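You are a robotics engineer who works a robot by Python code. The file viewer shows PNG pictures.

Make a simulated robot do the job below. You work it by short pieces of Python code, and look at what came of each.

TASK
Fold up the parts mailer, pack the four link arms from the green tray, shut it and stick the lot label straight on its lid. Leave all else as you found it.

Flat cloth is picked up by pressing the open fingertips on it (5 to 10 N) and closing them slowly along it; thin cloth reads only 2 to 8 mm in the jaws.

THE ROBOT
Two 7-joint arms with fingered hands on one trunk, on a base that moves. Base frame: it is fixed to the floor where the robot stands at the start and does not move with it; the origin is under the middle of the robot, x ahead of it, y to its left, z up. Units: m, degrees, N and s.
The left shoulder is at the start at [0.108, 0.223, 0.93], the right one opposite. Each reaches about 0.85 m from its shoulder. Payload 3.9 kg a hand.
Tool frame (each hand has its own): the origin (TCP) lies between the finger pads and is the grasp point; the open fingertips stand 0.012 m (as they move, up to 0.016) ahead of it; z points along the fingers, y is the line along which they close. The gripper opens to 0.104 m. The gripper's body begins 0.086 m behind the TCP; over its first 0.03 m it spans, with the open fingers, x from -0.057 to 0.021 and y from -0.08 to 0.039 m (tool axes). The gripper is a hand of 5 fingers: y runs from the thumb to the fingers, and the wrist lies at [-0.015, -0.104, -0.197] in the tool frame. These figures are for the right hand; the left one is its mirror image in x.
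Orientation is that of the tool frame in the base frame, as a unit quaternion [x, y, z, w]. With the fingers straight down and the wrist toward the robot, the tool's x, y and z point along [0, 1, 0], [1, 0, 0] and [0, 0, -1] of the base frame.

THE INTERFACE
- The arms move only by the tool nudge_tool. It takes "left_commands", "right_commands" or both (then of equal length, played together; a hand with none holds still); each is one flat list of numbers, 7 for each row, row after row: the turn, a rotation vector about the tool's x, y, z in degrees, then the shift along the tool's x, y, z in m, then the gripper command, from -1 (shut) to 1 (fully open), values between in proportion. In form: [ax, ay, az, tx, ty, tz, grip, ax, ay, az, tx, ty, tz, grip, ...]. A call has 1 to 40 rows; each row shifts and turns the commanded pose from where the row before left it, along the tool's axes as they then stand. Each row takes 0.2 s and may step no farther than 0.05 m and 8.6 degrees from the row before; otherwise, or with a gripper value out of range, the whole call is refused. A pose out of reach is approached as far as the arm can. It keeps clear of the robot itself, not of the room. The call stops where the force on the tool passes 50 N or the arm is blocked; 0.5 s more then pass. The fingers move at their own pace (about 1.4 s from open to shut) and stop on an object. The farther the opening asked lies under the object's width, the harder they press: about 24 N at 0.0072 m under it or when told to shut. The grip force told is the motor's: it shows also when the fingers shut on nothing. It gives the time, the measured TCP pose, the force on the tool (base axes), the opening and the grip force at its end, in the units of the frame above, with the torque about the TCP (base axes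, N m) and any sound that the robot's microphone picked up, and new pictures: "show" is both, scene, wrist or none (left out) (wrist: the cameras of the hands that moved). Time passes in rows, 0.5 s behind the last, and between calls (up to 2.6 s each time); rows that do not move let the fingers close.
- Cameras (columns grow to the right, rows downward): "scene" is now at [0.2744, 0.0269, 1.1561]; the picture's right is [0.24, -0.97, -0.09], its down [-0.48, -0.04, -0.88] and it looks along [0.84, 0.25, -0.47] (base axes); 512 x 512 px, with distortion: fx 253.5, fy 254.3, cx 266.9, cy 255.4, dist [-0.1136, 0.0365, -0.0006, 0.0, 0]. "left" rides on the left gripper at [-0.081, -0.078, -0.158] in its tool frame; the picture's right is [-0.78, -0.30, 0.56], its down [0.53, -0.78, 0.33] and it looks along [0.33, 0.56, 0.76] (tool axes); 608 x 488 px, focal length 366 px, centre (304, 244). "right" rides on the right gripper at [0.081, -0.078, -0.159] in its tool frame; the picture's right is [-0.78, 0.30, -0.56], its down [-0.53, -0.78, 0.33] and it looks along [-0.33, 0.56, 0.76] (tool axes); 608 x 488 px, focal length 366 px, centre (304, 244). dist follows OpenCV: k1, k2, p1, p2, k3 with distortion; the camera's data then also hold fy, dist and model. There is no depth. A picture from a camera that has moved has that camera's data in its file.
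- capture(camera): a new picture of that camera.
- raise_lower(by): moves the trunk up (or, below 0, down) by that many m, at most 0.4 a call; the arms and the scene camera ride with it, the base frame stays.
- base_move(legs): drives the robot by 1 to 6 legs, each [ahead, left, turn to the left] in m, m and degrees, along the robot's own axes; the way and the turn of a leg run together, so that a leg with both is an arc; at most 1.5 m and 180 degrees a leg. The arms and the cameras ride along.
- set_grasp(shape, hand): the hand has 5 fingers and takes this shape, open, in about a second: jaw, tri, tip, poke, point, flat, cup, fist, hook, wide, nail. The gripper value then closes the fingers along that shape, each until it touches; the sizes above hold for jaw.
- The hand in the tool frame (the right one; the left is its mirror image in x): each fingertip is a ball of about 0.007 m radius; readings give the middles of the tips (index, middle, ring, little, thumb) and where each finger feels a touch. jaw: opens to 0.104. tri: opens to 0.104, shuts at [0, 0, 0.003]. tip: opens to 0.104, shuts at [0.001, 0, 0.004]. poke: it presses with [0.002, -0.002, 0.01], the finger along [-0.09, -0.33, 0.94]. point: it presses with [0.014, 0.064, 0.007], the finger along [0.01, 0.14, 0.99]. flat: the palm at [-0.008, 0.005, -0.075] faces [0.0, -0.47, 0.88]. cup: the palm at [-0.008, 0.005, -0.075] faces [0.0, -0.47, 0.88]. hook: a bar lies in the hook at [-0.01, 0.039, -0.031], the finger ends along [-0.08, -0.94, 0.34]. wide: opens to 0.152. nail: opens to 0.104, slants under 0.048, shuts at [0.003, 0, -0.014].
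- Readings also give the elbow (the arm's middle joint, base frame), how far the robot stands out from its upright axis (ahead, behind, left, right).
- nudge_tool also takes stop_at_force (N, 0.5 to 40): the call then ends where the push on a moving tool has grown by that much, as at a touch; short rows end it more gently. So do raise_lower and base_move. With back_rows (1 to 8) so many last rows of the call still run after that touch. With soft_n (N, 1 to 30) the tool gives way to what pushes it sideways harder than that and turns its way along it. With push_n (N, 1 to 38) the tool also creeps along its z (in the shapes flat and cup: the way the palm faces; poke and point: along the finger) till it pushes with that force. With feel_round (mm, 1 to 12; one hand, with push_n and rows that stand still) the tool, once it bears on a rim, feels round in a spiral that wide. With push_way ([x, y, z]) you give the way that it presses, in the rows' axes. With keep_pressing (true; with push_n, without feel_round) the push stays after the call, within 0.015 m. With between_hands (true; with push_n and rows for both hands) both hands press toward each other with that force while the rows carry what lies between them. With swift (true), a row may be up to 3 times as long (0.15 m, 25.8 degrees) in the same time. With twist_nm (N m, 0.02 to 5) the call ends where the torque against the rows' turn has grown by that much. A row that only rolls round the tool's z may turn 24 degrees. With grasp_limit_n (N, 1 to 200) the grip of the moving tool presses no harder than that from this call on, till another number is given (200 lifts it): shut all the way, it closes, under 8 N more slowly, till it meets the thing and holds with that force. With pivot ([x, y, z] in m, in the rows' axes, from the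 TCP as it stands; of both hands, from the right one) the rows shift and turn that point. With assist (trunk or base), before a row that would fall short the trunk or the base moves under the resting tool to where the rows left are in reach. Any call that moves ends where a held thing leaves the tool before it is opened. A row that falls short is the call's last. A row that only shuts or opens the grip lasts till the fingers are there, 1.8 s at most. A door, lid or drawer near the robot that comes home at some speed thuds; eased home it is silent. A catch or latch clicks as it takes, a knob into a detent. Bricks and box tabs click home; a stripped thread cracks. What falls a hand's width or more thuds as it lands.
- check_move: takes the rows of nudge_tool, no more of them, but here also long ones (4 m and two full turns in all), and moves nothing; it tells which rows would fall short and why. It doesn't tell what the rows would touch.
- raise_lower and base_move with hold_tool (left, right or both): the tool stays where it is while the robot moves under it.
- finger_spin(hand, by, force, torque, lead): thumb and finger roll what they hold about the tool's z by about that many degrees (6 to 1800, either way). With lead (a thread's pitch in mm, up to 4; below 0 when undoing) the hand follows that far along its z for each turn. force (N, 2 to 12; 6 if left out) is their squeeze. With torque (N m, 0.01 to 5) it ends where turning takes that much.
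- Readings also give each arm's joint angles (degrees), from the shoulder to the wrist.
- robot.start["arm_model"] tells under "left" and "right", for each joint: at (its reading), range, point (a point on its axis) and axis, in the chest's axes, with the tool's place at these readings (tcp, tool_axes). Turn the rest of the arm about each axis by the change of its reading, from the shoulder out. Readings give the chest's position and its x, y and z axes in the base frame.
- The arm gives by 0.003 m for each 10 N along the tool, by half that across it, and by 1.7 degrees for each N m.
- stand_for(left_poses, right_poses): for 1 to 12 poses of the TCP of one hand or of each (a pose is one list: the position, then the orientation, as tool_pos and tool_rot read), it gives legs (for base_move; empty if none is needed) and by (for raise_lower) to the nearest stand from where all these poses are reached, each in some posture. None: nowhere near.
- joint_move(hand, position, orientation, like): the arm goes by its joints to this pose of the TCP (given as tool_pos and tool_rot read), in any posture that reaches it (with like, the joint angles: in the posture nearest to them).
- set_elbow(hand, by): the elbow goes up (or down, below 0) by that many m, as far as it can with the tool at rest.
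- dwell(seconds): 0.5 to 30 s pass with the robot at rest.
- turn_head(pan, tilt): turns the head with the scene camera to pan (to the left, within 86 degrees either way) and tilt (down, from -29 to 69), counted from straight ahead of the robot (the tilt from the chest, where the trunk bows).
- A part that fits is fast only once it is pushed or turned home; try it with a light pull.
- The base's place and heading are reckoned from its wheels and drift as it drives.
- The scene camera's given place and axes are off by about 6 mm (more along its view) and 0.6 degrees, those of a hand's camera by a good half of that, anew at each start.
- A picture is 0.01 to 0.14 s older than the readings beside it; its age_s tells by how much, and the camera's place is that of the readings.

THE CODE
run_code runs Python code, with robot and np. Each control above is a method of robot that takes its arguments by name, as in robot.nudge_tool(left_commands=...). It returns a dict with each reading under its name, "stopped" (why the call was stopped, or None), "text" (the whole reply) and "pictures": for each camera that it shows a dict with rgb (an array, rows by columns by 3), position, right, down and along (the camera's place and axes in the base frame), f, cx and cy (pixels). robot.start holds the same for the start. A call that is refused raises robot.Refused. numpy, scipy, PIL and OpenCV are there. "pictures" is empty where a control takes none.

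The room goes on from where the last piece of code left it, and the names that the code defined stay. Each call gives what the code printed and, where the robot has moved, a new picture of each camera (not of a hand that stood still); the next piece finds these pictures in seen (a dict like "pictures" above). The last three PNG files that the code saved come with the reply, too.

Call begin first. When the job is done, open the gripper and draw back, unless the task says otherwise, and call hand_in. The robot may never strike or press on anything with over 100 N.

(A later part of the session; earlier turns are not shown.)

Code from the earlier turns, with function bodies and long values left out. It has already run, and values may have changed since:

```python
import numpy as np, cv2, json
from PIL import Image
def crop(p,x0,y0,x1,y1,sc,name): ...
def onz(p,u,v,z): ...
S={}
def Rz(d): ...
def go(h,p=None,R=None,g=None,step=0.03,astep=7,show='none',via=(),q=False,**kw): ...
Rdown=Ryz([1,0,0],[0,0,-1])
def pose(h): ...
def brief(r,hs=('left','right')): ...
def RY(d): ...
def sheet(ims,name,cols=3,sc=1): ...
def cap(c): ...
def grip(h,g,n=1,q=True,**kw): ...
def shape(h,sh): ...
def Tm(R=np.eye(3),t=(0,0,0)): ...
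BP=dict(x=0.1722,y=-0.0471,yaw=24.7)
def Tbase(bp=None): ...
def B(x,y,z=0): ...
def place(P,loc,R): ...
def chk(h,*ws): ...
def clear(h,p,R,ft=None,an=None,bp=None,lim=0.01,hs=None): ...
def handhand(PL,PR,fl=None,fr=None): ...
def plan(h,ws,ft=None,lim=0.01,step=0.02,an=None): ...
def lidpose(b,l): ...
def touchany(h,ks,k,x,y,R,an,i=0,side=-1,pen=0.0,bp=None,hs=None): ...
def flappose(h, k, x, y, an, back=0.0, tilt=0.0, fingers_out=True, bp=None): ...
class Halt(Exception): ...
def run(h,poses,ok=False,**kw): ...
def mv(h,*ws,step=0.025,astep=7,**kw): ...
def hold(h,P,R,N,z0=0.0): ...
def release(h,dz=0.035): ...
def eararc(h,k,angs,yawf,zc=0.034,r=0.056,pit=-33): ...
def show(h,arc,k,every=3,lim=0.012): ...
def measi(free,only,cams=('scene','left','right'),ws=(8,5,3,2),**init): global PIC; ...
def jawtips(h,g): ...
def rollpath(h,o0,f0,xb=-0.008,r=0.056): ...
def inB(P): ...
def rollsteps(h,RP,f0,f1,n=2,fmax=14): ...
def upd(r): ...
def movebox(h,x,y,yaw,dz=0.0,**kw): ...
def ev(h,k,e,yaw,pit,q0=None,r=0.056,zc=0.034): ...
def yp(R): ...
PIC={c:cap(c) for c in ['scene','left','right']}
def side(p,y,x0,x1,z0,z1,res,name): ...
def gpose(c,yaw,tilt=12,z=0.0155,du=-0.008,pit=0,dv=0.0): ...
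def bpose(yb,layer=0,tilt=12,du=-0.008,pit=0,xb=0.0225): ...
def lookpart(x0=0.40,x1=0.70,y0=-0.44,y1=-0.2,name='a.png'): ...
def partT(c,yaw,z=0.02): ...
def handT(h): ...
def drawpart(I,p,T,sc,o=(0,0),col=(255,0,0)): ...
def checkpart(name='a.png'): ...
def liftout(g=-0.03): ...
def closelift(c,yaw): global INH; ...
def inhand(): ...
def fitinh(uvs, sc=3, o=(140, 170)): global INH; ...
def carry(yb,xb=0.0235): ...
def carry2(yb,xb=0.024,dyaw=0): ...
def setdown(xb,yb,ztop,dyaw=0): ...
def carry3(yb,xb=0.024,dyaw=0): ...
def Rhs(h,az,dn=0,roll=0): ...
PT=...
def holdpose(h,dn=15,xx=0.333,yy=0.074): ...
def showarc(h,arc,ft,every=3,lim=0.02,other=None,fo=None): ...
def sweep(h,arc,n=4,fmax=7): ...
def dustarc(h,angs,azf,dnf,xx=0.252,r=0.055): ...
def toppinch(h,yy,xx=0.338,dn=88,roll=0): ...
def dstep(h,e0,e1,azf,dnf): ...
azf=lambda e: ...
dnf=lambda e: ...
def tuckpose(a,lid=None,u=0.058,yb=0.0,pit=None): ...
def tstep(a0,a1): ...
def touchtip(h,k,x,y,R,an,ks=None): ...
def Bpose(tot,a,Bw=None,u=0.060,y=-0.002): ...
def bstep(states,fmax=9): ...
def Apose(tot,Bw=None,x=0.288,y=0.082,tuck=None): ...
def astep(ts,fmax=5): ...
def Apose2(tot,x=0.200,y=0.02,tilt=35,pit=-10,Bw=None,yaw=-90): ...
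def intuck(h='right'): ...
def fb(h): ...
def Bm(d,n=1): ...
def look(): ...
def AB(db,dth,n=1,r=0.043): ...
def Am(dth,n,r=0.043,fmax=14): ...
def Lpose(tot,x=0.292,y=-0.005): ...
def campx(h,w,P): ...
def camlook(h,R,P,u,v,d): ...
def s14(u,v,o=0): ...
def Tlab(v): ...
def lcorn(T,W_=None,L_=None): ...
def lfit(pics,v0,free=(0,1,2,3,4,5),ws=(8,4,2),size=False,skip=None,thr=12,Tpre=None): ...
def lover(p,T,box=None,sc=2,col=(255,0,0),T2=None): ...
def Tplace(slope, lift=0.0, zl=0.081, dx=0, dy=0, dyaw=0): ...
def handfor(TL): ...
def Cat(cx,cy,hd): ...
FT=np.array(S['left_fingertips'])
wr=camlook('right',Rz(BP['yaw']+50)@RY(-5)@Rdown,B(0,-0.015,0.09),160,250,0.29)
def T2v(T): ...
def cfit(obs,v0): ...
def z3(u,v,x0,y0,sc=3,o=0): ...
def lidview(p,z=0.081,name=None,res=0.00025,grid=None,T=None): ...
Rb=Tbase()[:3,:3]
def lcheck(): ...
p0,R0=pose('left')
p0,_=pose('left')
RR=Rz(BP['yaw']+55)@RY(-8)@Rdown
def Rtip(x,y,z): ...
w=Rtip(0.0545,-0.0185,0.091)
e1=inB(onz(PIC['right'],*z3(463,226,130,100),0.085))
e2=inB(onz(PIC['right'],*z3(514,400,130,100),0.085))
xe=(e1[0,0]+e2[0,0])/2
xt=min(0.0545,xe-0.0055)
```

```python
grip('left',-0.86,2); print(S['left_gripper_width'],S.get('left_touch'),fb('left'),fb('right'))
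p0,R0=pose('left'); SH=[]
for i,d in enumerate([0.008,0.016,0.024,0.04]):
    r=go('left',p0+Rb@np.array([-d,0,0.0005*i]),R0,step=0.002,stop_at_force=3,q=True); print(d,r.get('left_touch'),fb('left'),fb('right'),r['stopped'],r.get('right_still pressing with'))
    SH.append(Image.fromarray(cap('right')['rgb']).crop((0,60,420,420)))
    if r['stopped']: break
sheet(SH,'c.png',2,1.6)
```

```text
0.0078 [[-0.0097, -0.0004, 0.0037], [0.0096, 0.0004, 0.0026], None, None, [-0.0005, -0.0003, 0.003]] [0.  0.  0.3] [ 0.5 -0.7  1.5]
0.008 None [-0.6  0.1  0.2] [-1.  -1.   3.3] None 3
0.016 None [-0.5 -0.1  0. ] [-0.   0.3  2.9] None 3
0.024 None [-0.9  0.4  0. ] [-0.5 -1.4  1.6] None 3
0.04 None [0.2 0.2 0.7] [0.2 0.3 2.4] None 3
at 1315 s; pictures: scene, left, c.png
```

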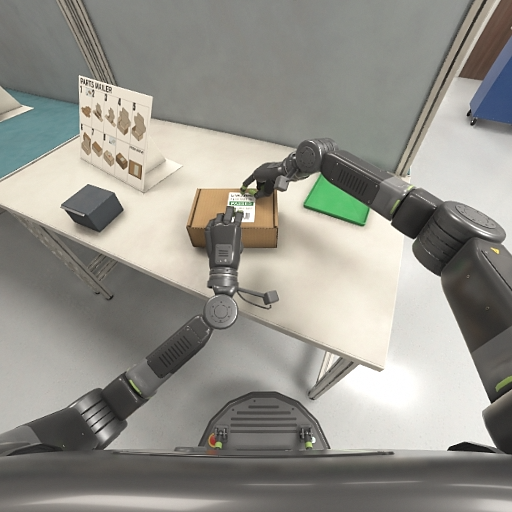

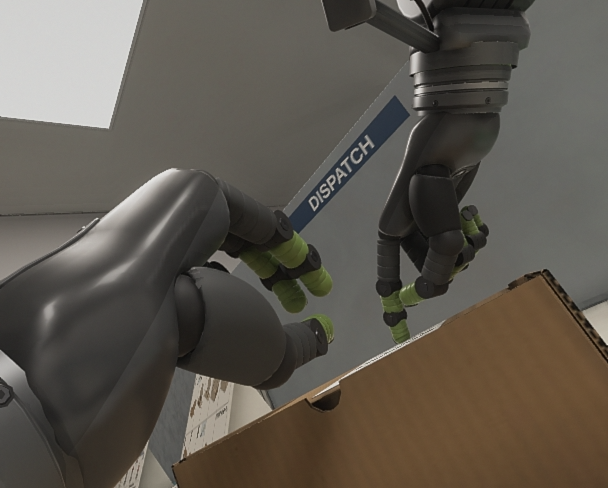

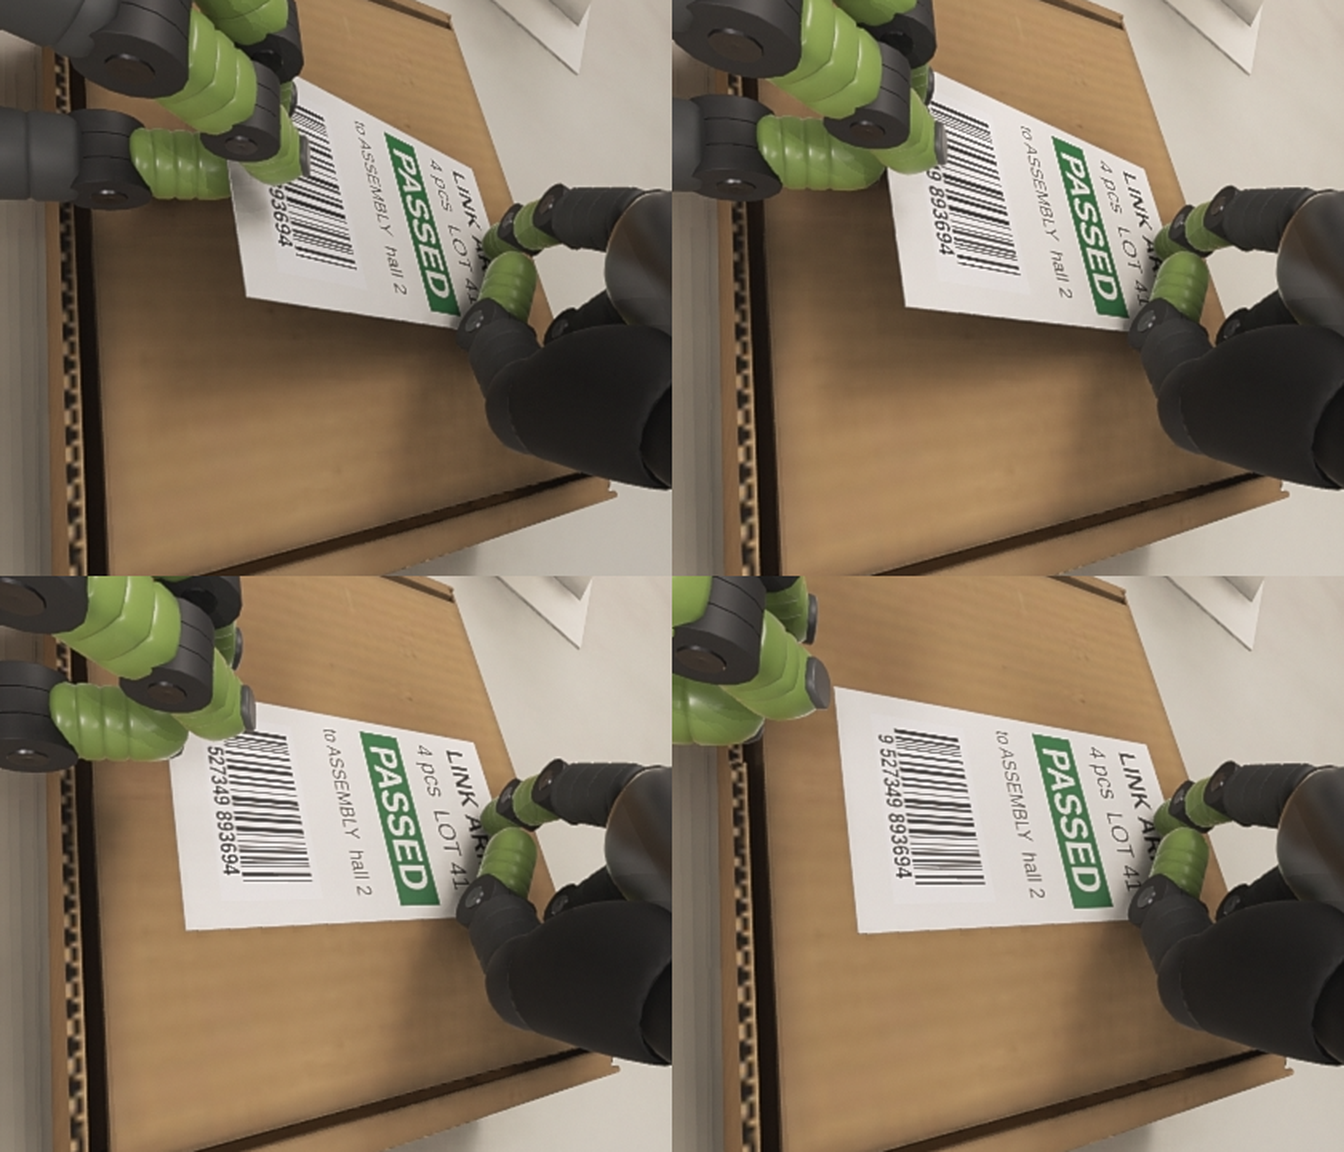

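```python
p0,R0=pose('left')
mv('left',(p0+Rb@np.array([-0.02,0.02,0.05]),R0),(B(-0.16,0.17,0.21),R0),step=0.02,q=True)
p,R=pose('right'); mv('right',(p+[0,0,0.02],R),step=0.004,q=True,ok=True)
mv('right',wr,step=0.02,q=True)
upd(robot.dwell(seconds=0.5))
PIC['right']=cap('right'); lidview(PIC['right'],0.080).save('c.png')
v=lfit([PIC['right']],T2v(Tbase()@Tm(np.eye(3),[0.003,-0.018,0.080])),free=(0,1,3),ws=(10,5,2)); print(T2v(np.linalg.inv(Tbase())@Tlab(v)).round(4))
```

```text
label [ 0.2405 -0.0757  0.083  23.3639  0.      0.      0.0757  0.1133] n 99 med 0.4
[ 0.0014 -0.0177  0.08   -0.2361  0.      0.    ]
at 1322 s; pictures: scene, right, left, c.png
```

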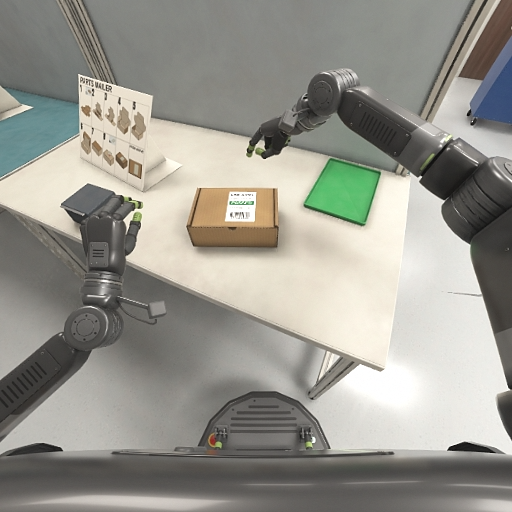

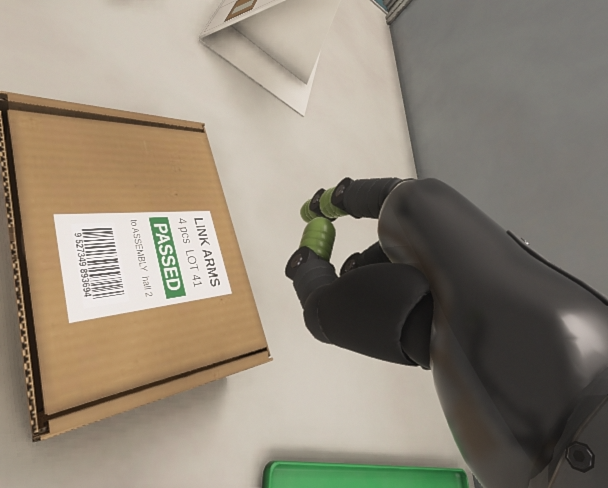

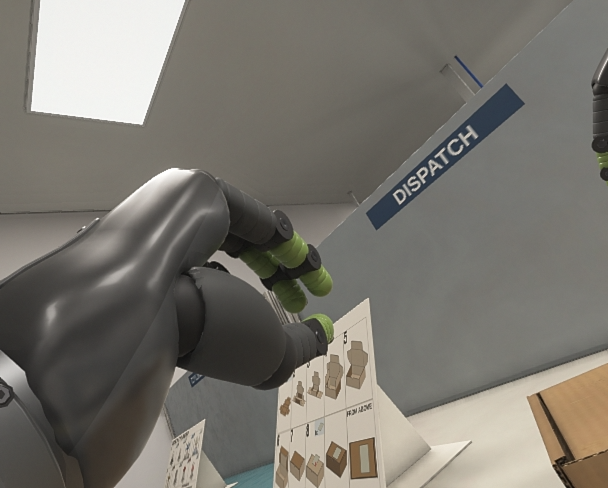

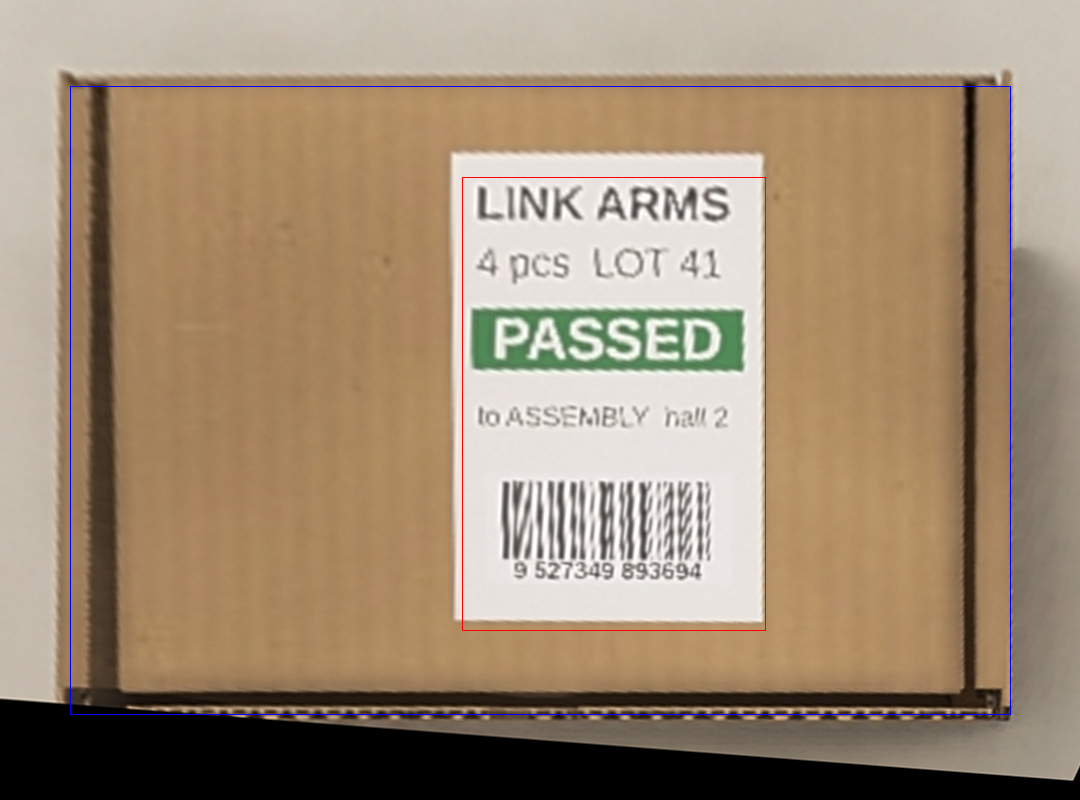

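```python
RR=Rz(BP['yaw']+45)@RY(2)@Rdown
lc=np.array([0.0015,-0.0177])
spots=[(0,0),(0.043,0),(0.043,0.026),(0,0.026),(-0.043,0.026),(-0.043,0),(-0.043,-0.026),(0,-0.026),(0.043,-0.026)]
chk('right',*[Rtip(lc[0]+a,lc[1]+b,0.09) for a,b in spots])
def pressat(a,b,N=9):
    x,y=lc[0]+a,lc[1]+b; zs=0.0805-0.035*(0.077-x)+0.007
    mv('right',Rtip(x,y,0.102),step=0.015,q=True); go('right',*Rtip(x,y,zs+0.005),step=0.004,q=True)
    r=go('right',*Rtip(x,y,zs-0.010),step=0.002,stop_at_force=3,q=True)
    r=grip('right',1,8,push_n=N)
    print((a,b),inB(pose('right')[0]+pose('right')[1]@np.array(S['right_fingertips'][0])).round(4),fb('right'),r['stopped'])
    p,R=pose('right'); mv('right',(p+[0,0,0.018],R),step=0.005,q=True,ok=True)
mv('right',Rtip(lc[0],lc[1],0.13),step=0.02,q=True)
for s_ in spots[:3]: pressat(*s_)
```

```text
every row is in reach
  >> stopped in row 5 (right hand) the force on the tool changed by as much as was asked; the commanded pose now lies on the row's line, as far along as the tool got
(0, 0) [[ 0.0007 -0.0173  0.0836]] [-0.4 -2.1  7.7] None
  >> stopped in row 6 (right hand) the force on the tool changed by as much as was asked; the commanded pose now lies on the row's line, as far along as the tool got
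(0.043, 0) [[ 0.0462 -0.017   0.086 ]] [-2.7 -1.4  8.1] None
  >> stopped in row 6 (right hand) the force on the tool changed by as much as was asked; the commanded pose now lies on the row's line, as far along as the tool got
(0.043, 0.026) [[0.0454 0.0093 0.0845]] [-2.2 -2.1  7.8] None
at 1343 s; pictures: scene, right
```

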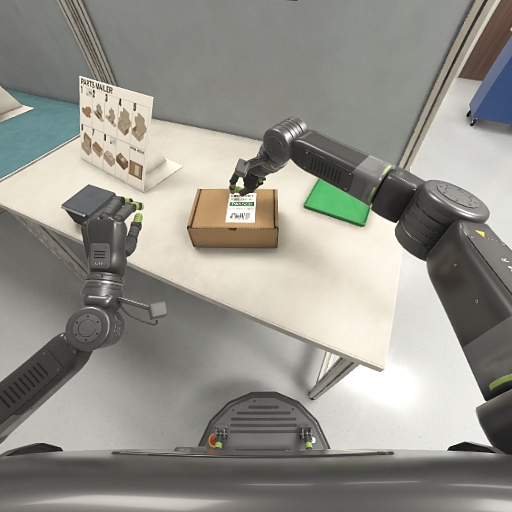

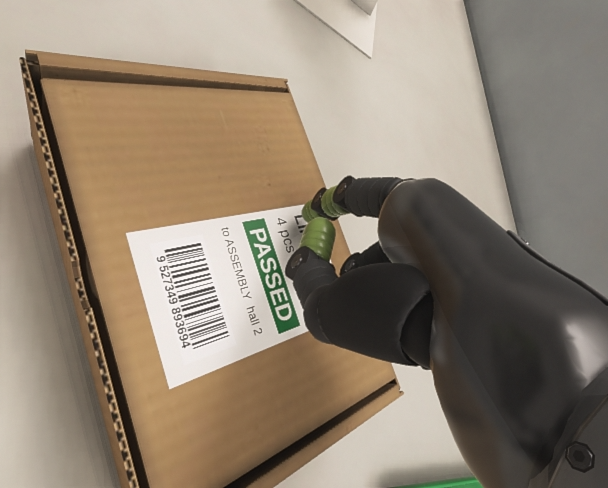

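```python
for s_ in spots[3:]: pressat(*s_,N=10)
pressat(0,0,N=13)
mv('right',wr,step=0.02,q=True); upd(robot.dwell(seconds=1))
PIC['right']=cap('right'); lidview(PIC['right'],0.080).save('c.png')
v=lfit([PIC['right']],T2v(Tbase()@Tm(np.eye(3),[0.003,-0.018,0.080])),free=(0,1,3),ws=(10,5,2)); print(T2v(np.linalg.inv(Tbase())@Tlab(v)).round(4))
```

```text
>> stopped in row 5 (right hand) the force on the tool changed by as much as was asked; the commanded pose now lies on the row's line, as far along as the tool got
(0, 0.026) [[0.0023 0.0094 0.0853]] [-1.2 -2.5  8.9] None
  >> stopped in row 5 (right hand) the force on the tool changed by as much as was asked; the commanded pose now lies on the row's line, as far along as the tool got
(-0.043, 0.026) [[-0.0434  0.0084  0.0828]] [-1.9 -3.1  9.9] None
  >> stopped in row 5 (right hand) the force on the tool changed by as much as was asked; the commanded pose now lies on the row's line, as far along as the tool got
(-0.043, 0) [[-0.0406 -0.0171  0.083 ]] [-2.1 -1.9  8.8] None
  >> stopped in row 5 (right hand) the force on the tool changed by as much as was asked; the commanded pose now lies on the row's line, as far along as the tool got
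(-0.043, -0.026) [[-0.0398 -0.0434  0.0824]] [-1.4 -1.9  9.9] None
  >> stopped in row 5 (right hand) the force on the tool changed by as much as was asked; the commanded pose now lies on the row's line, as far along as the tool got
(0, -0.026) [[ 0.0009 -0.044   0.0829]] [-2.  -2.6 10.1] None
  >> stopped in row 6 (right hand) the force on the tool changed by as much as was asked; the commanded pose now lies on the row's line, as far along as the tool got
(0.043, -0.026) [[ 0.0435 -0.0447  0.0846]] [-3.1 -2.2  8.5] None
  >> stopped in row 6 (right hand) the force on the tool changed by as much as was asked; the commanded pose now lies on the row's line, as far along as the tool got
(0, 0) [[ 0.0013 -0.016   0.0841]] [-2.8 -2.9 12.7] None
label [ 0.2405 -0.0751  0.083  23.5021  0.      0.      0.0757  0.1133] n 99 med 0.49
[ 0.0017 -0.0171  0.08   -0.0979  0.      0.    ]
at 1395 s; pictures: scene, right, c.png
```

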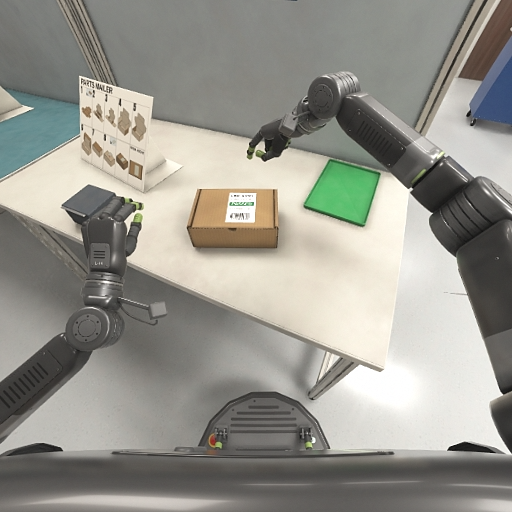

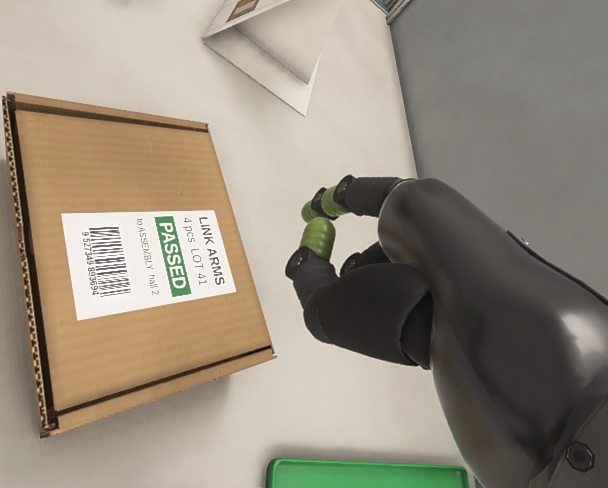

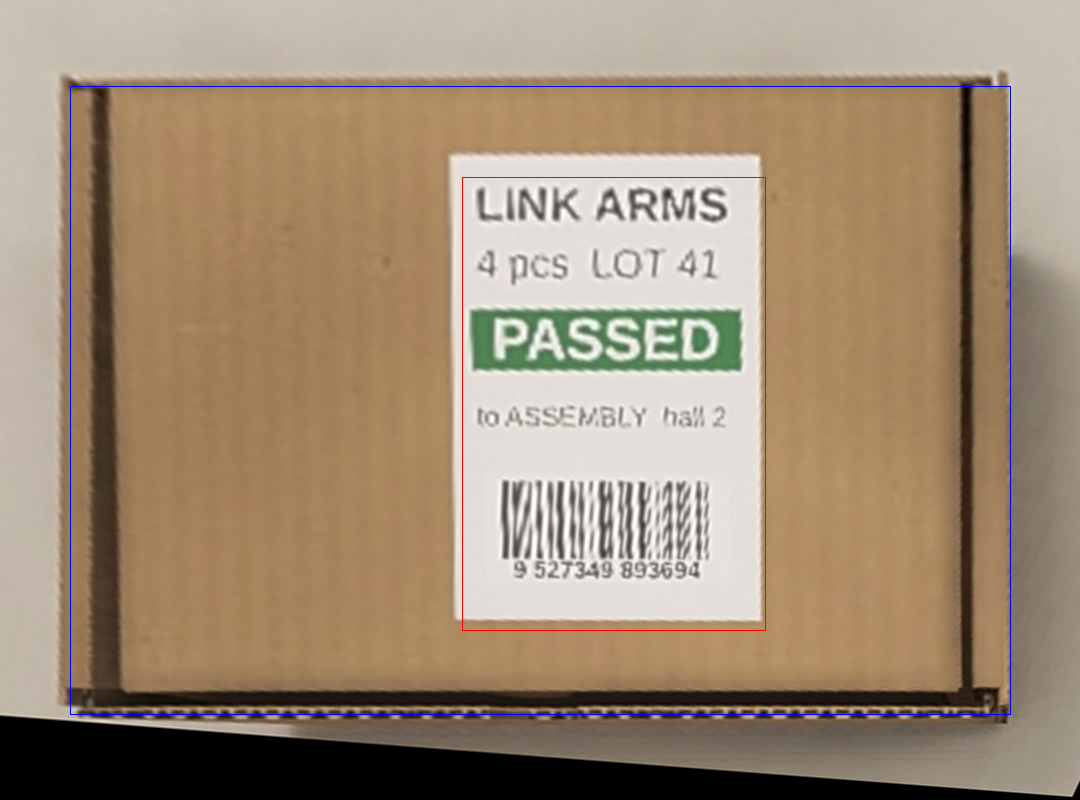

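```python
x,y=lc[0]+0.005,lc[1]
mv('right',Rtip(x,y,0.125),Rtip(x,y,0.095),step=0.015,q=True)
r=go('right',*Rtip(x,y,0.078),step=0.001,stop_at_force=1.5,q=True)
grip('right',1,4,push_n=2); a0=cap('right'); t0=inB(pose('right')[0]); print(fb('right'))
p,R=pose('right'); r=go('right',p+Rb@np.array([-0.010,0,0]),R,step=0.001,push_n=2,q=True); print(fb('right'),r.get('right_touch'),inB(pose('right')[0])-t0)
a1=cap('right')
p,R=pose('right'); mv('right',(p+[0,0,0.02],R),step=0.005,q=True,ok=True)
mv('right',wr,step=0.02,q=True); upd(robot.dwell(seconds=1))
PIC['right']=cap('right'); lidview(PIC['right'],0.080).save('c.png')
v=lfit([PIC['right']],T2v(Tbase()@Tm(np.eye(3),[0.001,-0.018,0.080])),free=(0,1,3),ws=(10,5,2)); print(T2v(np.linalg.inv(Tbase())@Tlab(v)).round(4))
sheet([a0,a1],'d.png',2,1.3)
```

```text
>> stopped in row 16 (right hand) the force on the tool changed by as much as was asked; the commanded pose now lies on the row's line, as far along as the tool got
[ 0.4 -0.9  2.3]
[-0.   1.   2.4] [[0.0117, 0.0667, 0.0056], None, None, None, None] [[-0.0086 -0.0004  0.0005]]
label [ 0.2413 -0.0742  0.083  23.4581  0.      0.      0.0757  0.1133] n 99 med 0.7
[ 0.0028 -0.0167  0.08   -0.1419  0.      0.    ]
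at 1408 s; pictures: scene, right, c.png, d.png
```

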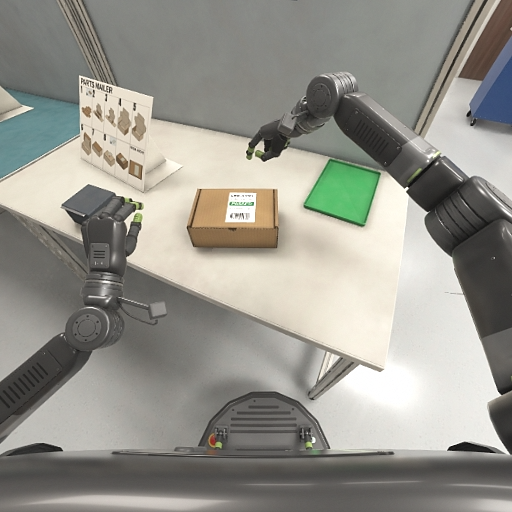

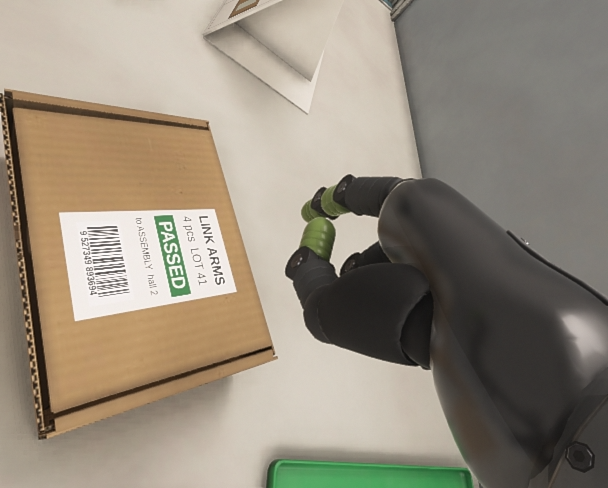

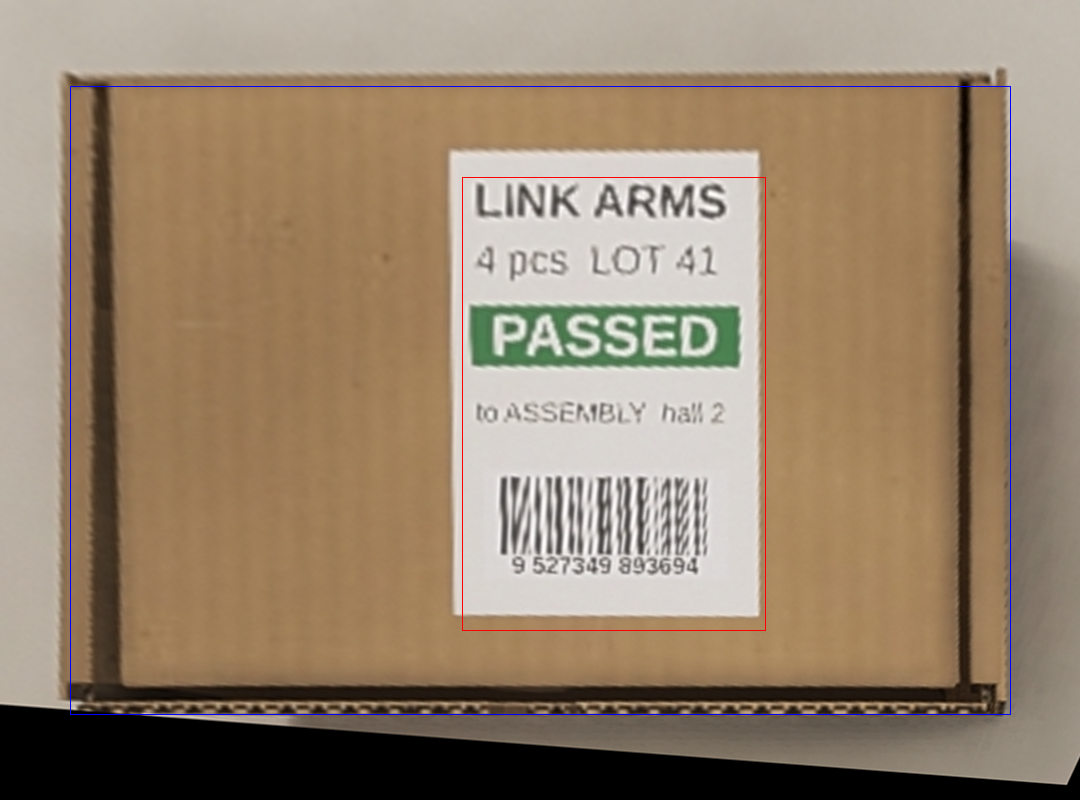

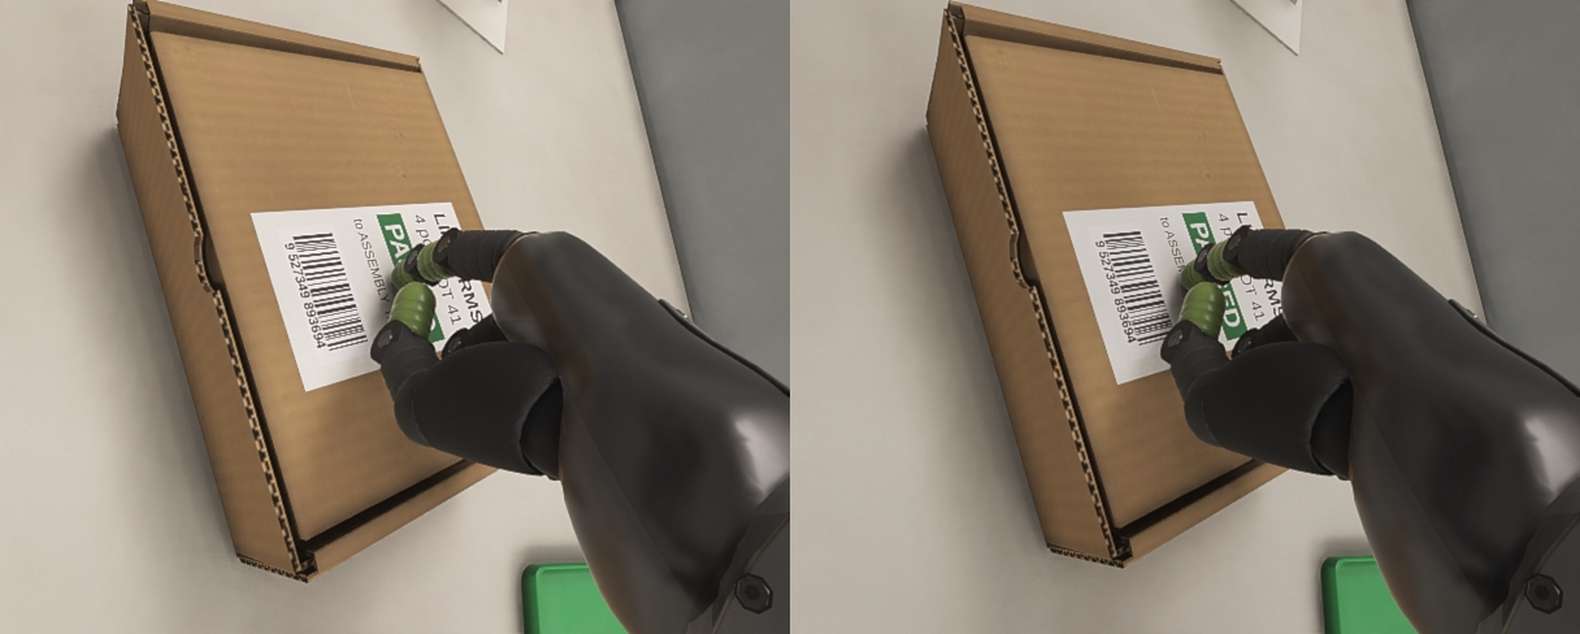

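```python
wrr=(B(-0.12,-0.24,0.26),Rz(BP['yaw']+25)@RY(-20)@Rdown)
plan('right',[wrr],ft=PT['right'],lim=0.04)
mv('right',wrr,step=0.025,q=True)
shape('right','jaw'); shape('left','jaw')
r=upd(robot.base_move(legs=[[-0.15,0,0]])); 
upd(robot.dwell(seconds=10)); brief(S)
upd(robot.turn_head(pan=5,tilt=42))
s=cap('scene'); crop(s,70,110,420,330,4,'c.png')
rp=cap('right'); Image.fromarray(rp['rgb']).resize((1216,976),Image.LANCZOS).save('d.png')
```

```text
[ 0.218 -0.328  0.263] [ 74  58 -57 125  56 -66  42] e0.000 {} ('cam', 'cam', 330)
t=1425 stop=None
  l p=[-0.1186 -0.0324  0.2146] F=[-0.1 -0.3  0.2] w=0.1029 ff=0.0 q=[-8, 49, -20, 133, 108, 42, -79]
  r p=[ 0.0822 -0.3921  0.2615] F=[0.6 0.5 0.2] w=0.0971 ff=0.1 q=[74, 59, -58, 125, 57, -65, 42]
  | left_mean force: [0.05, -0.1, -0.05]
  | right_mean force: [-0.05, 0.05, 0.04]
at 1427 s; pictures: scene, right, left, c.png, d.png
```

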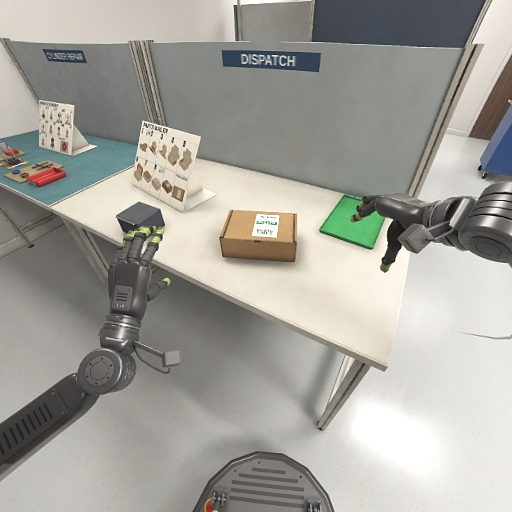

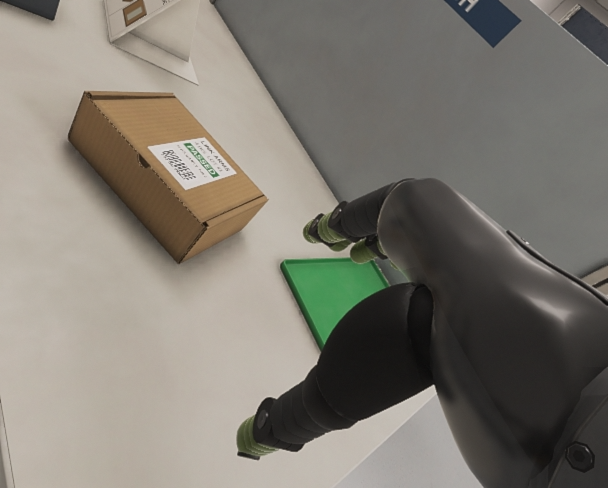

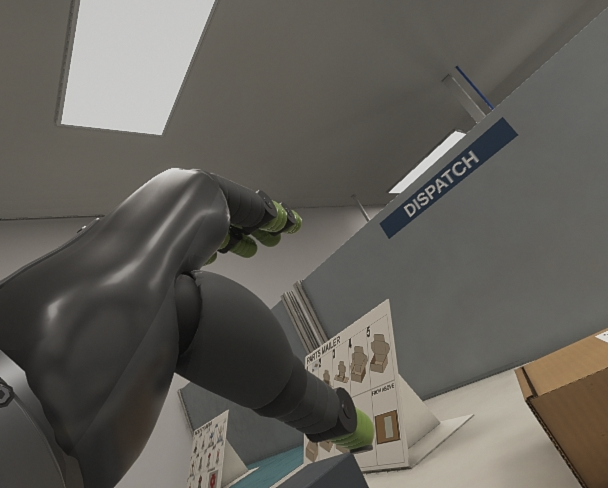

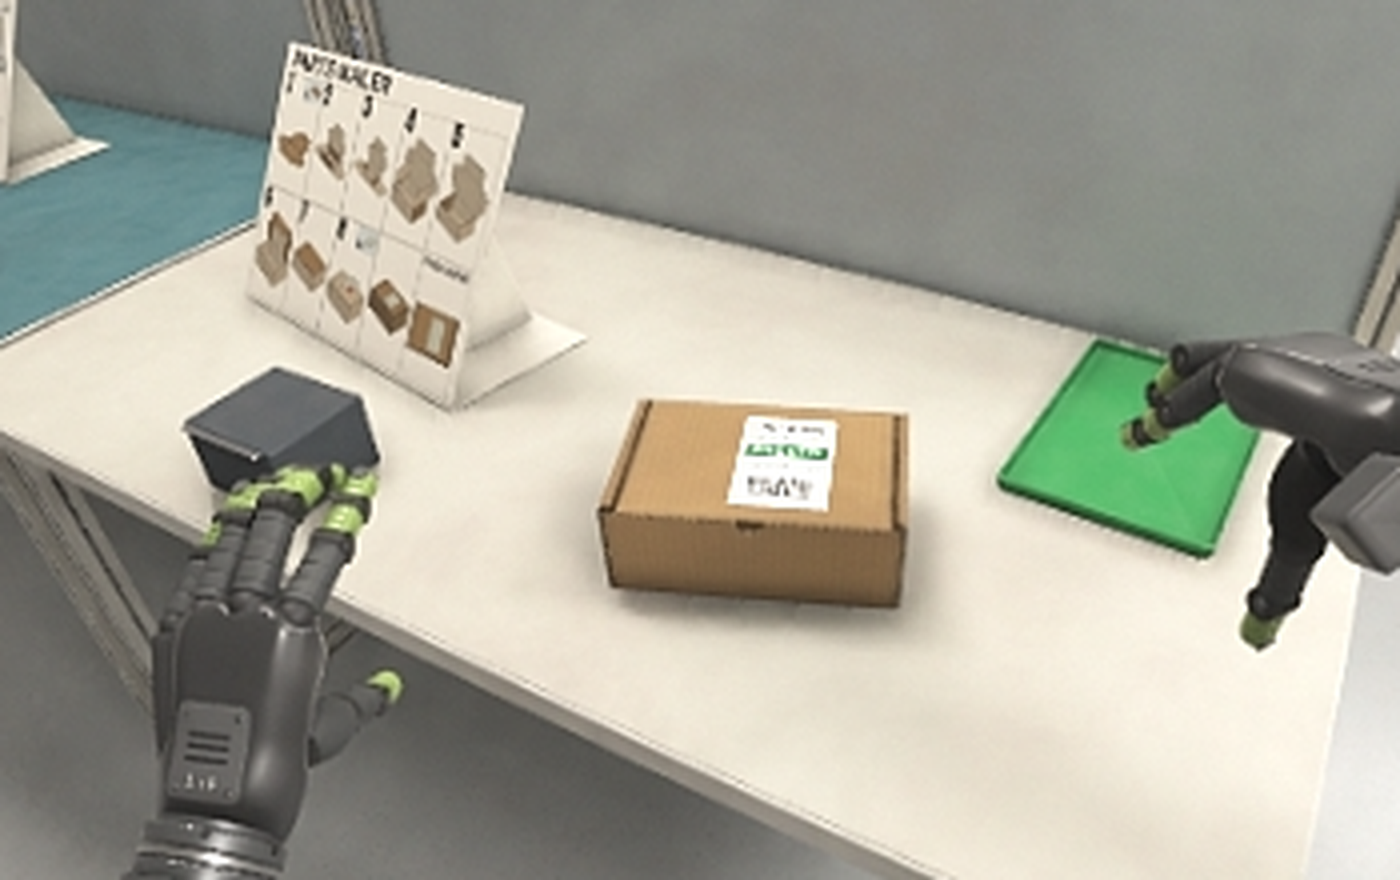

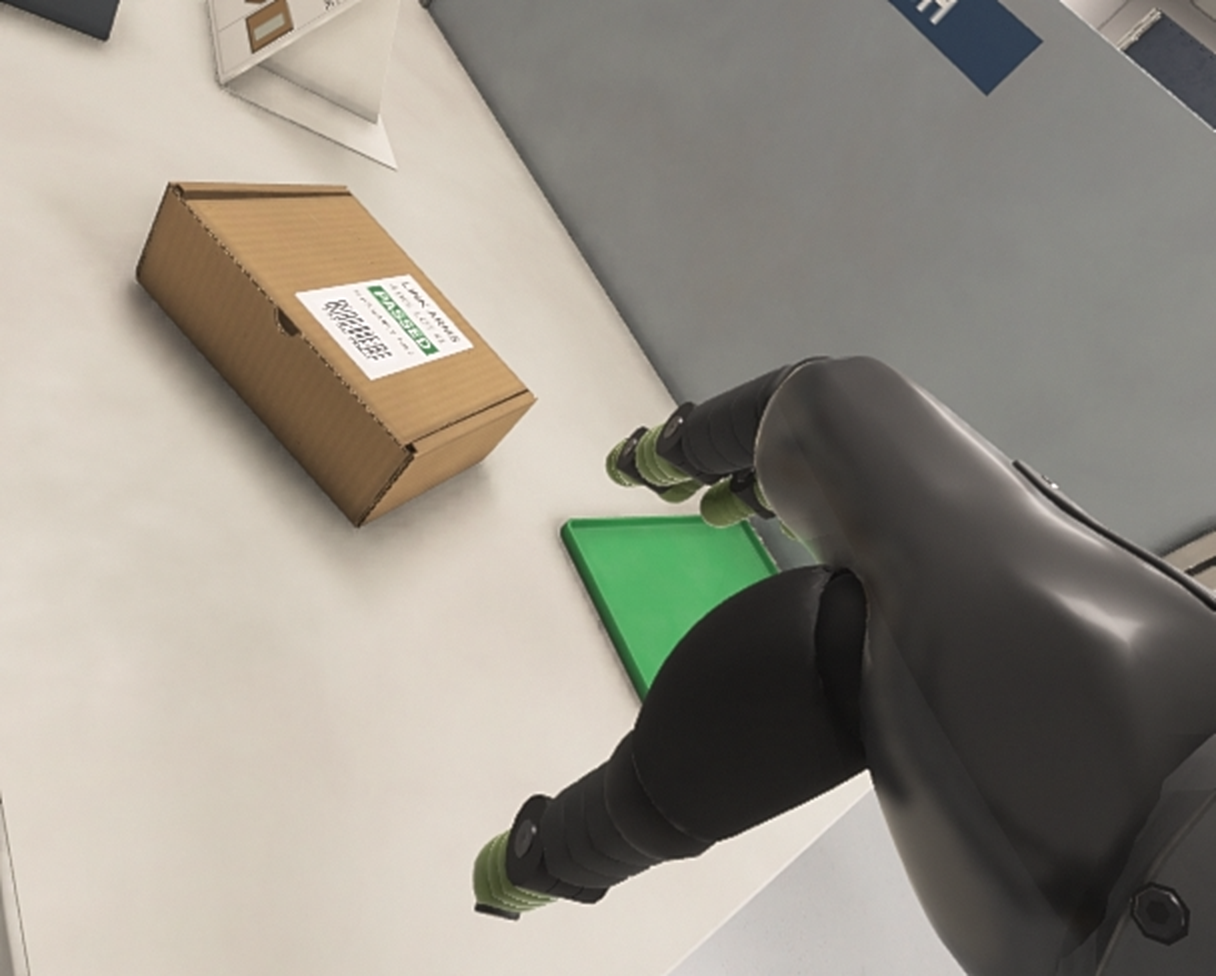

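Request:
hand_in()

```text
Handed in.
```

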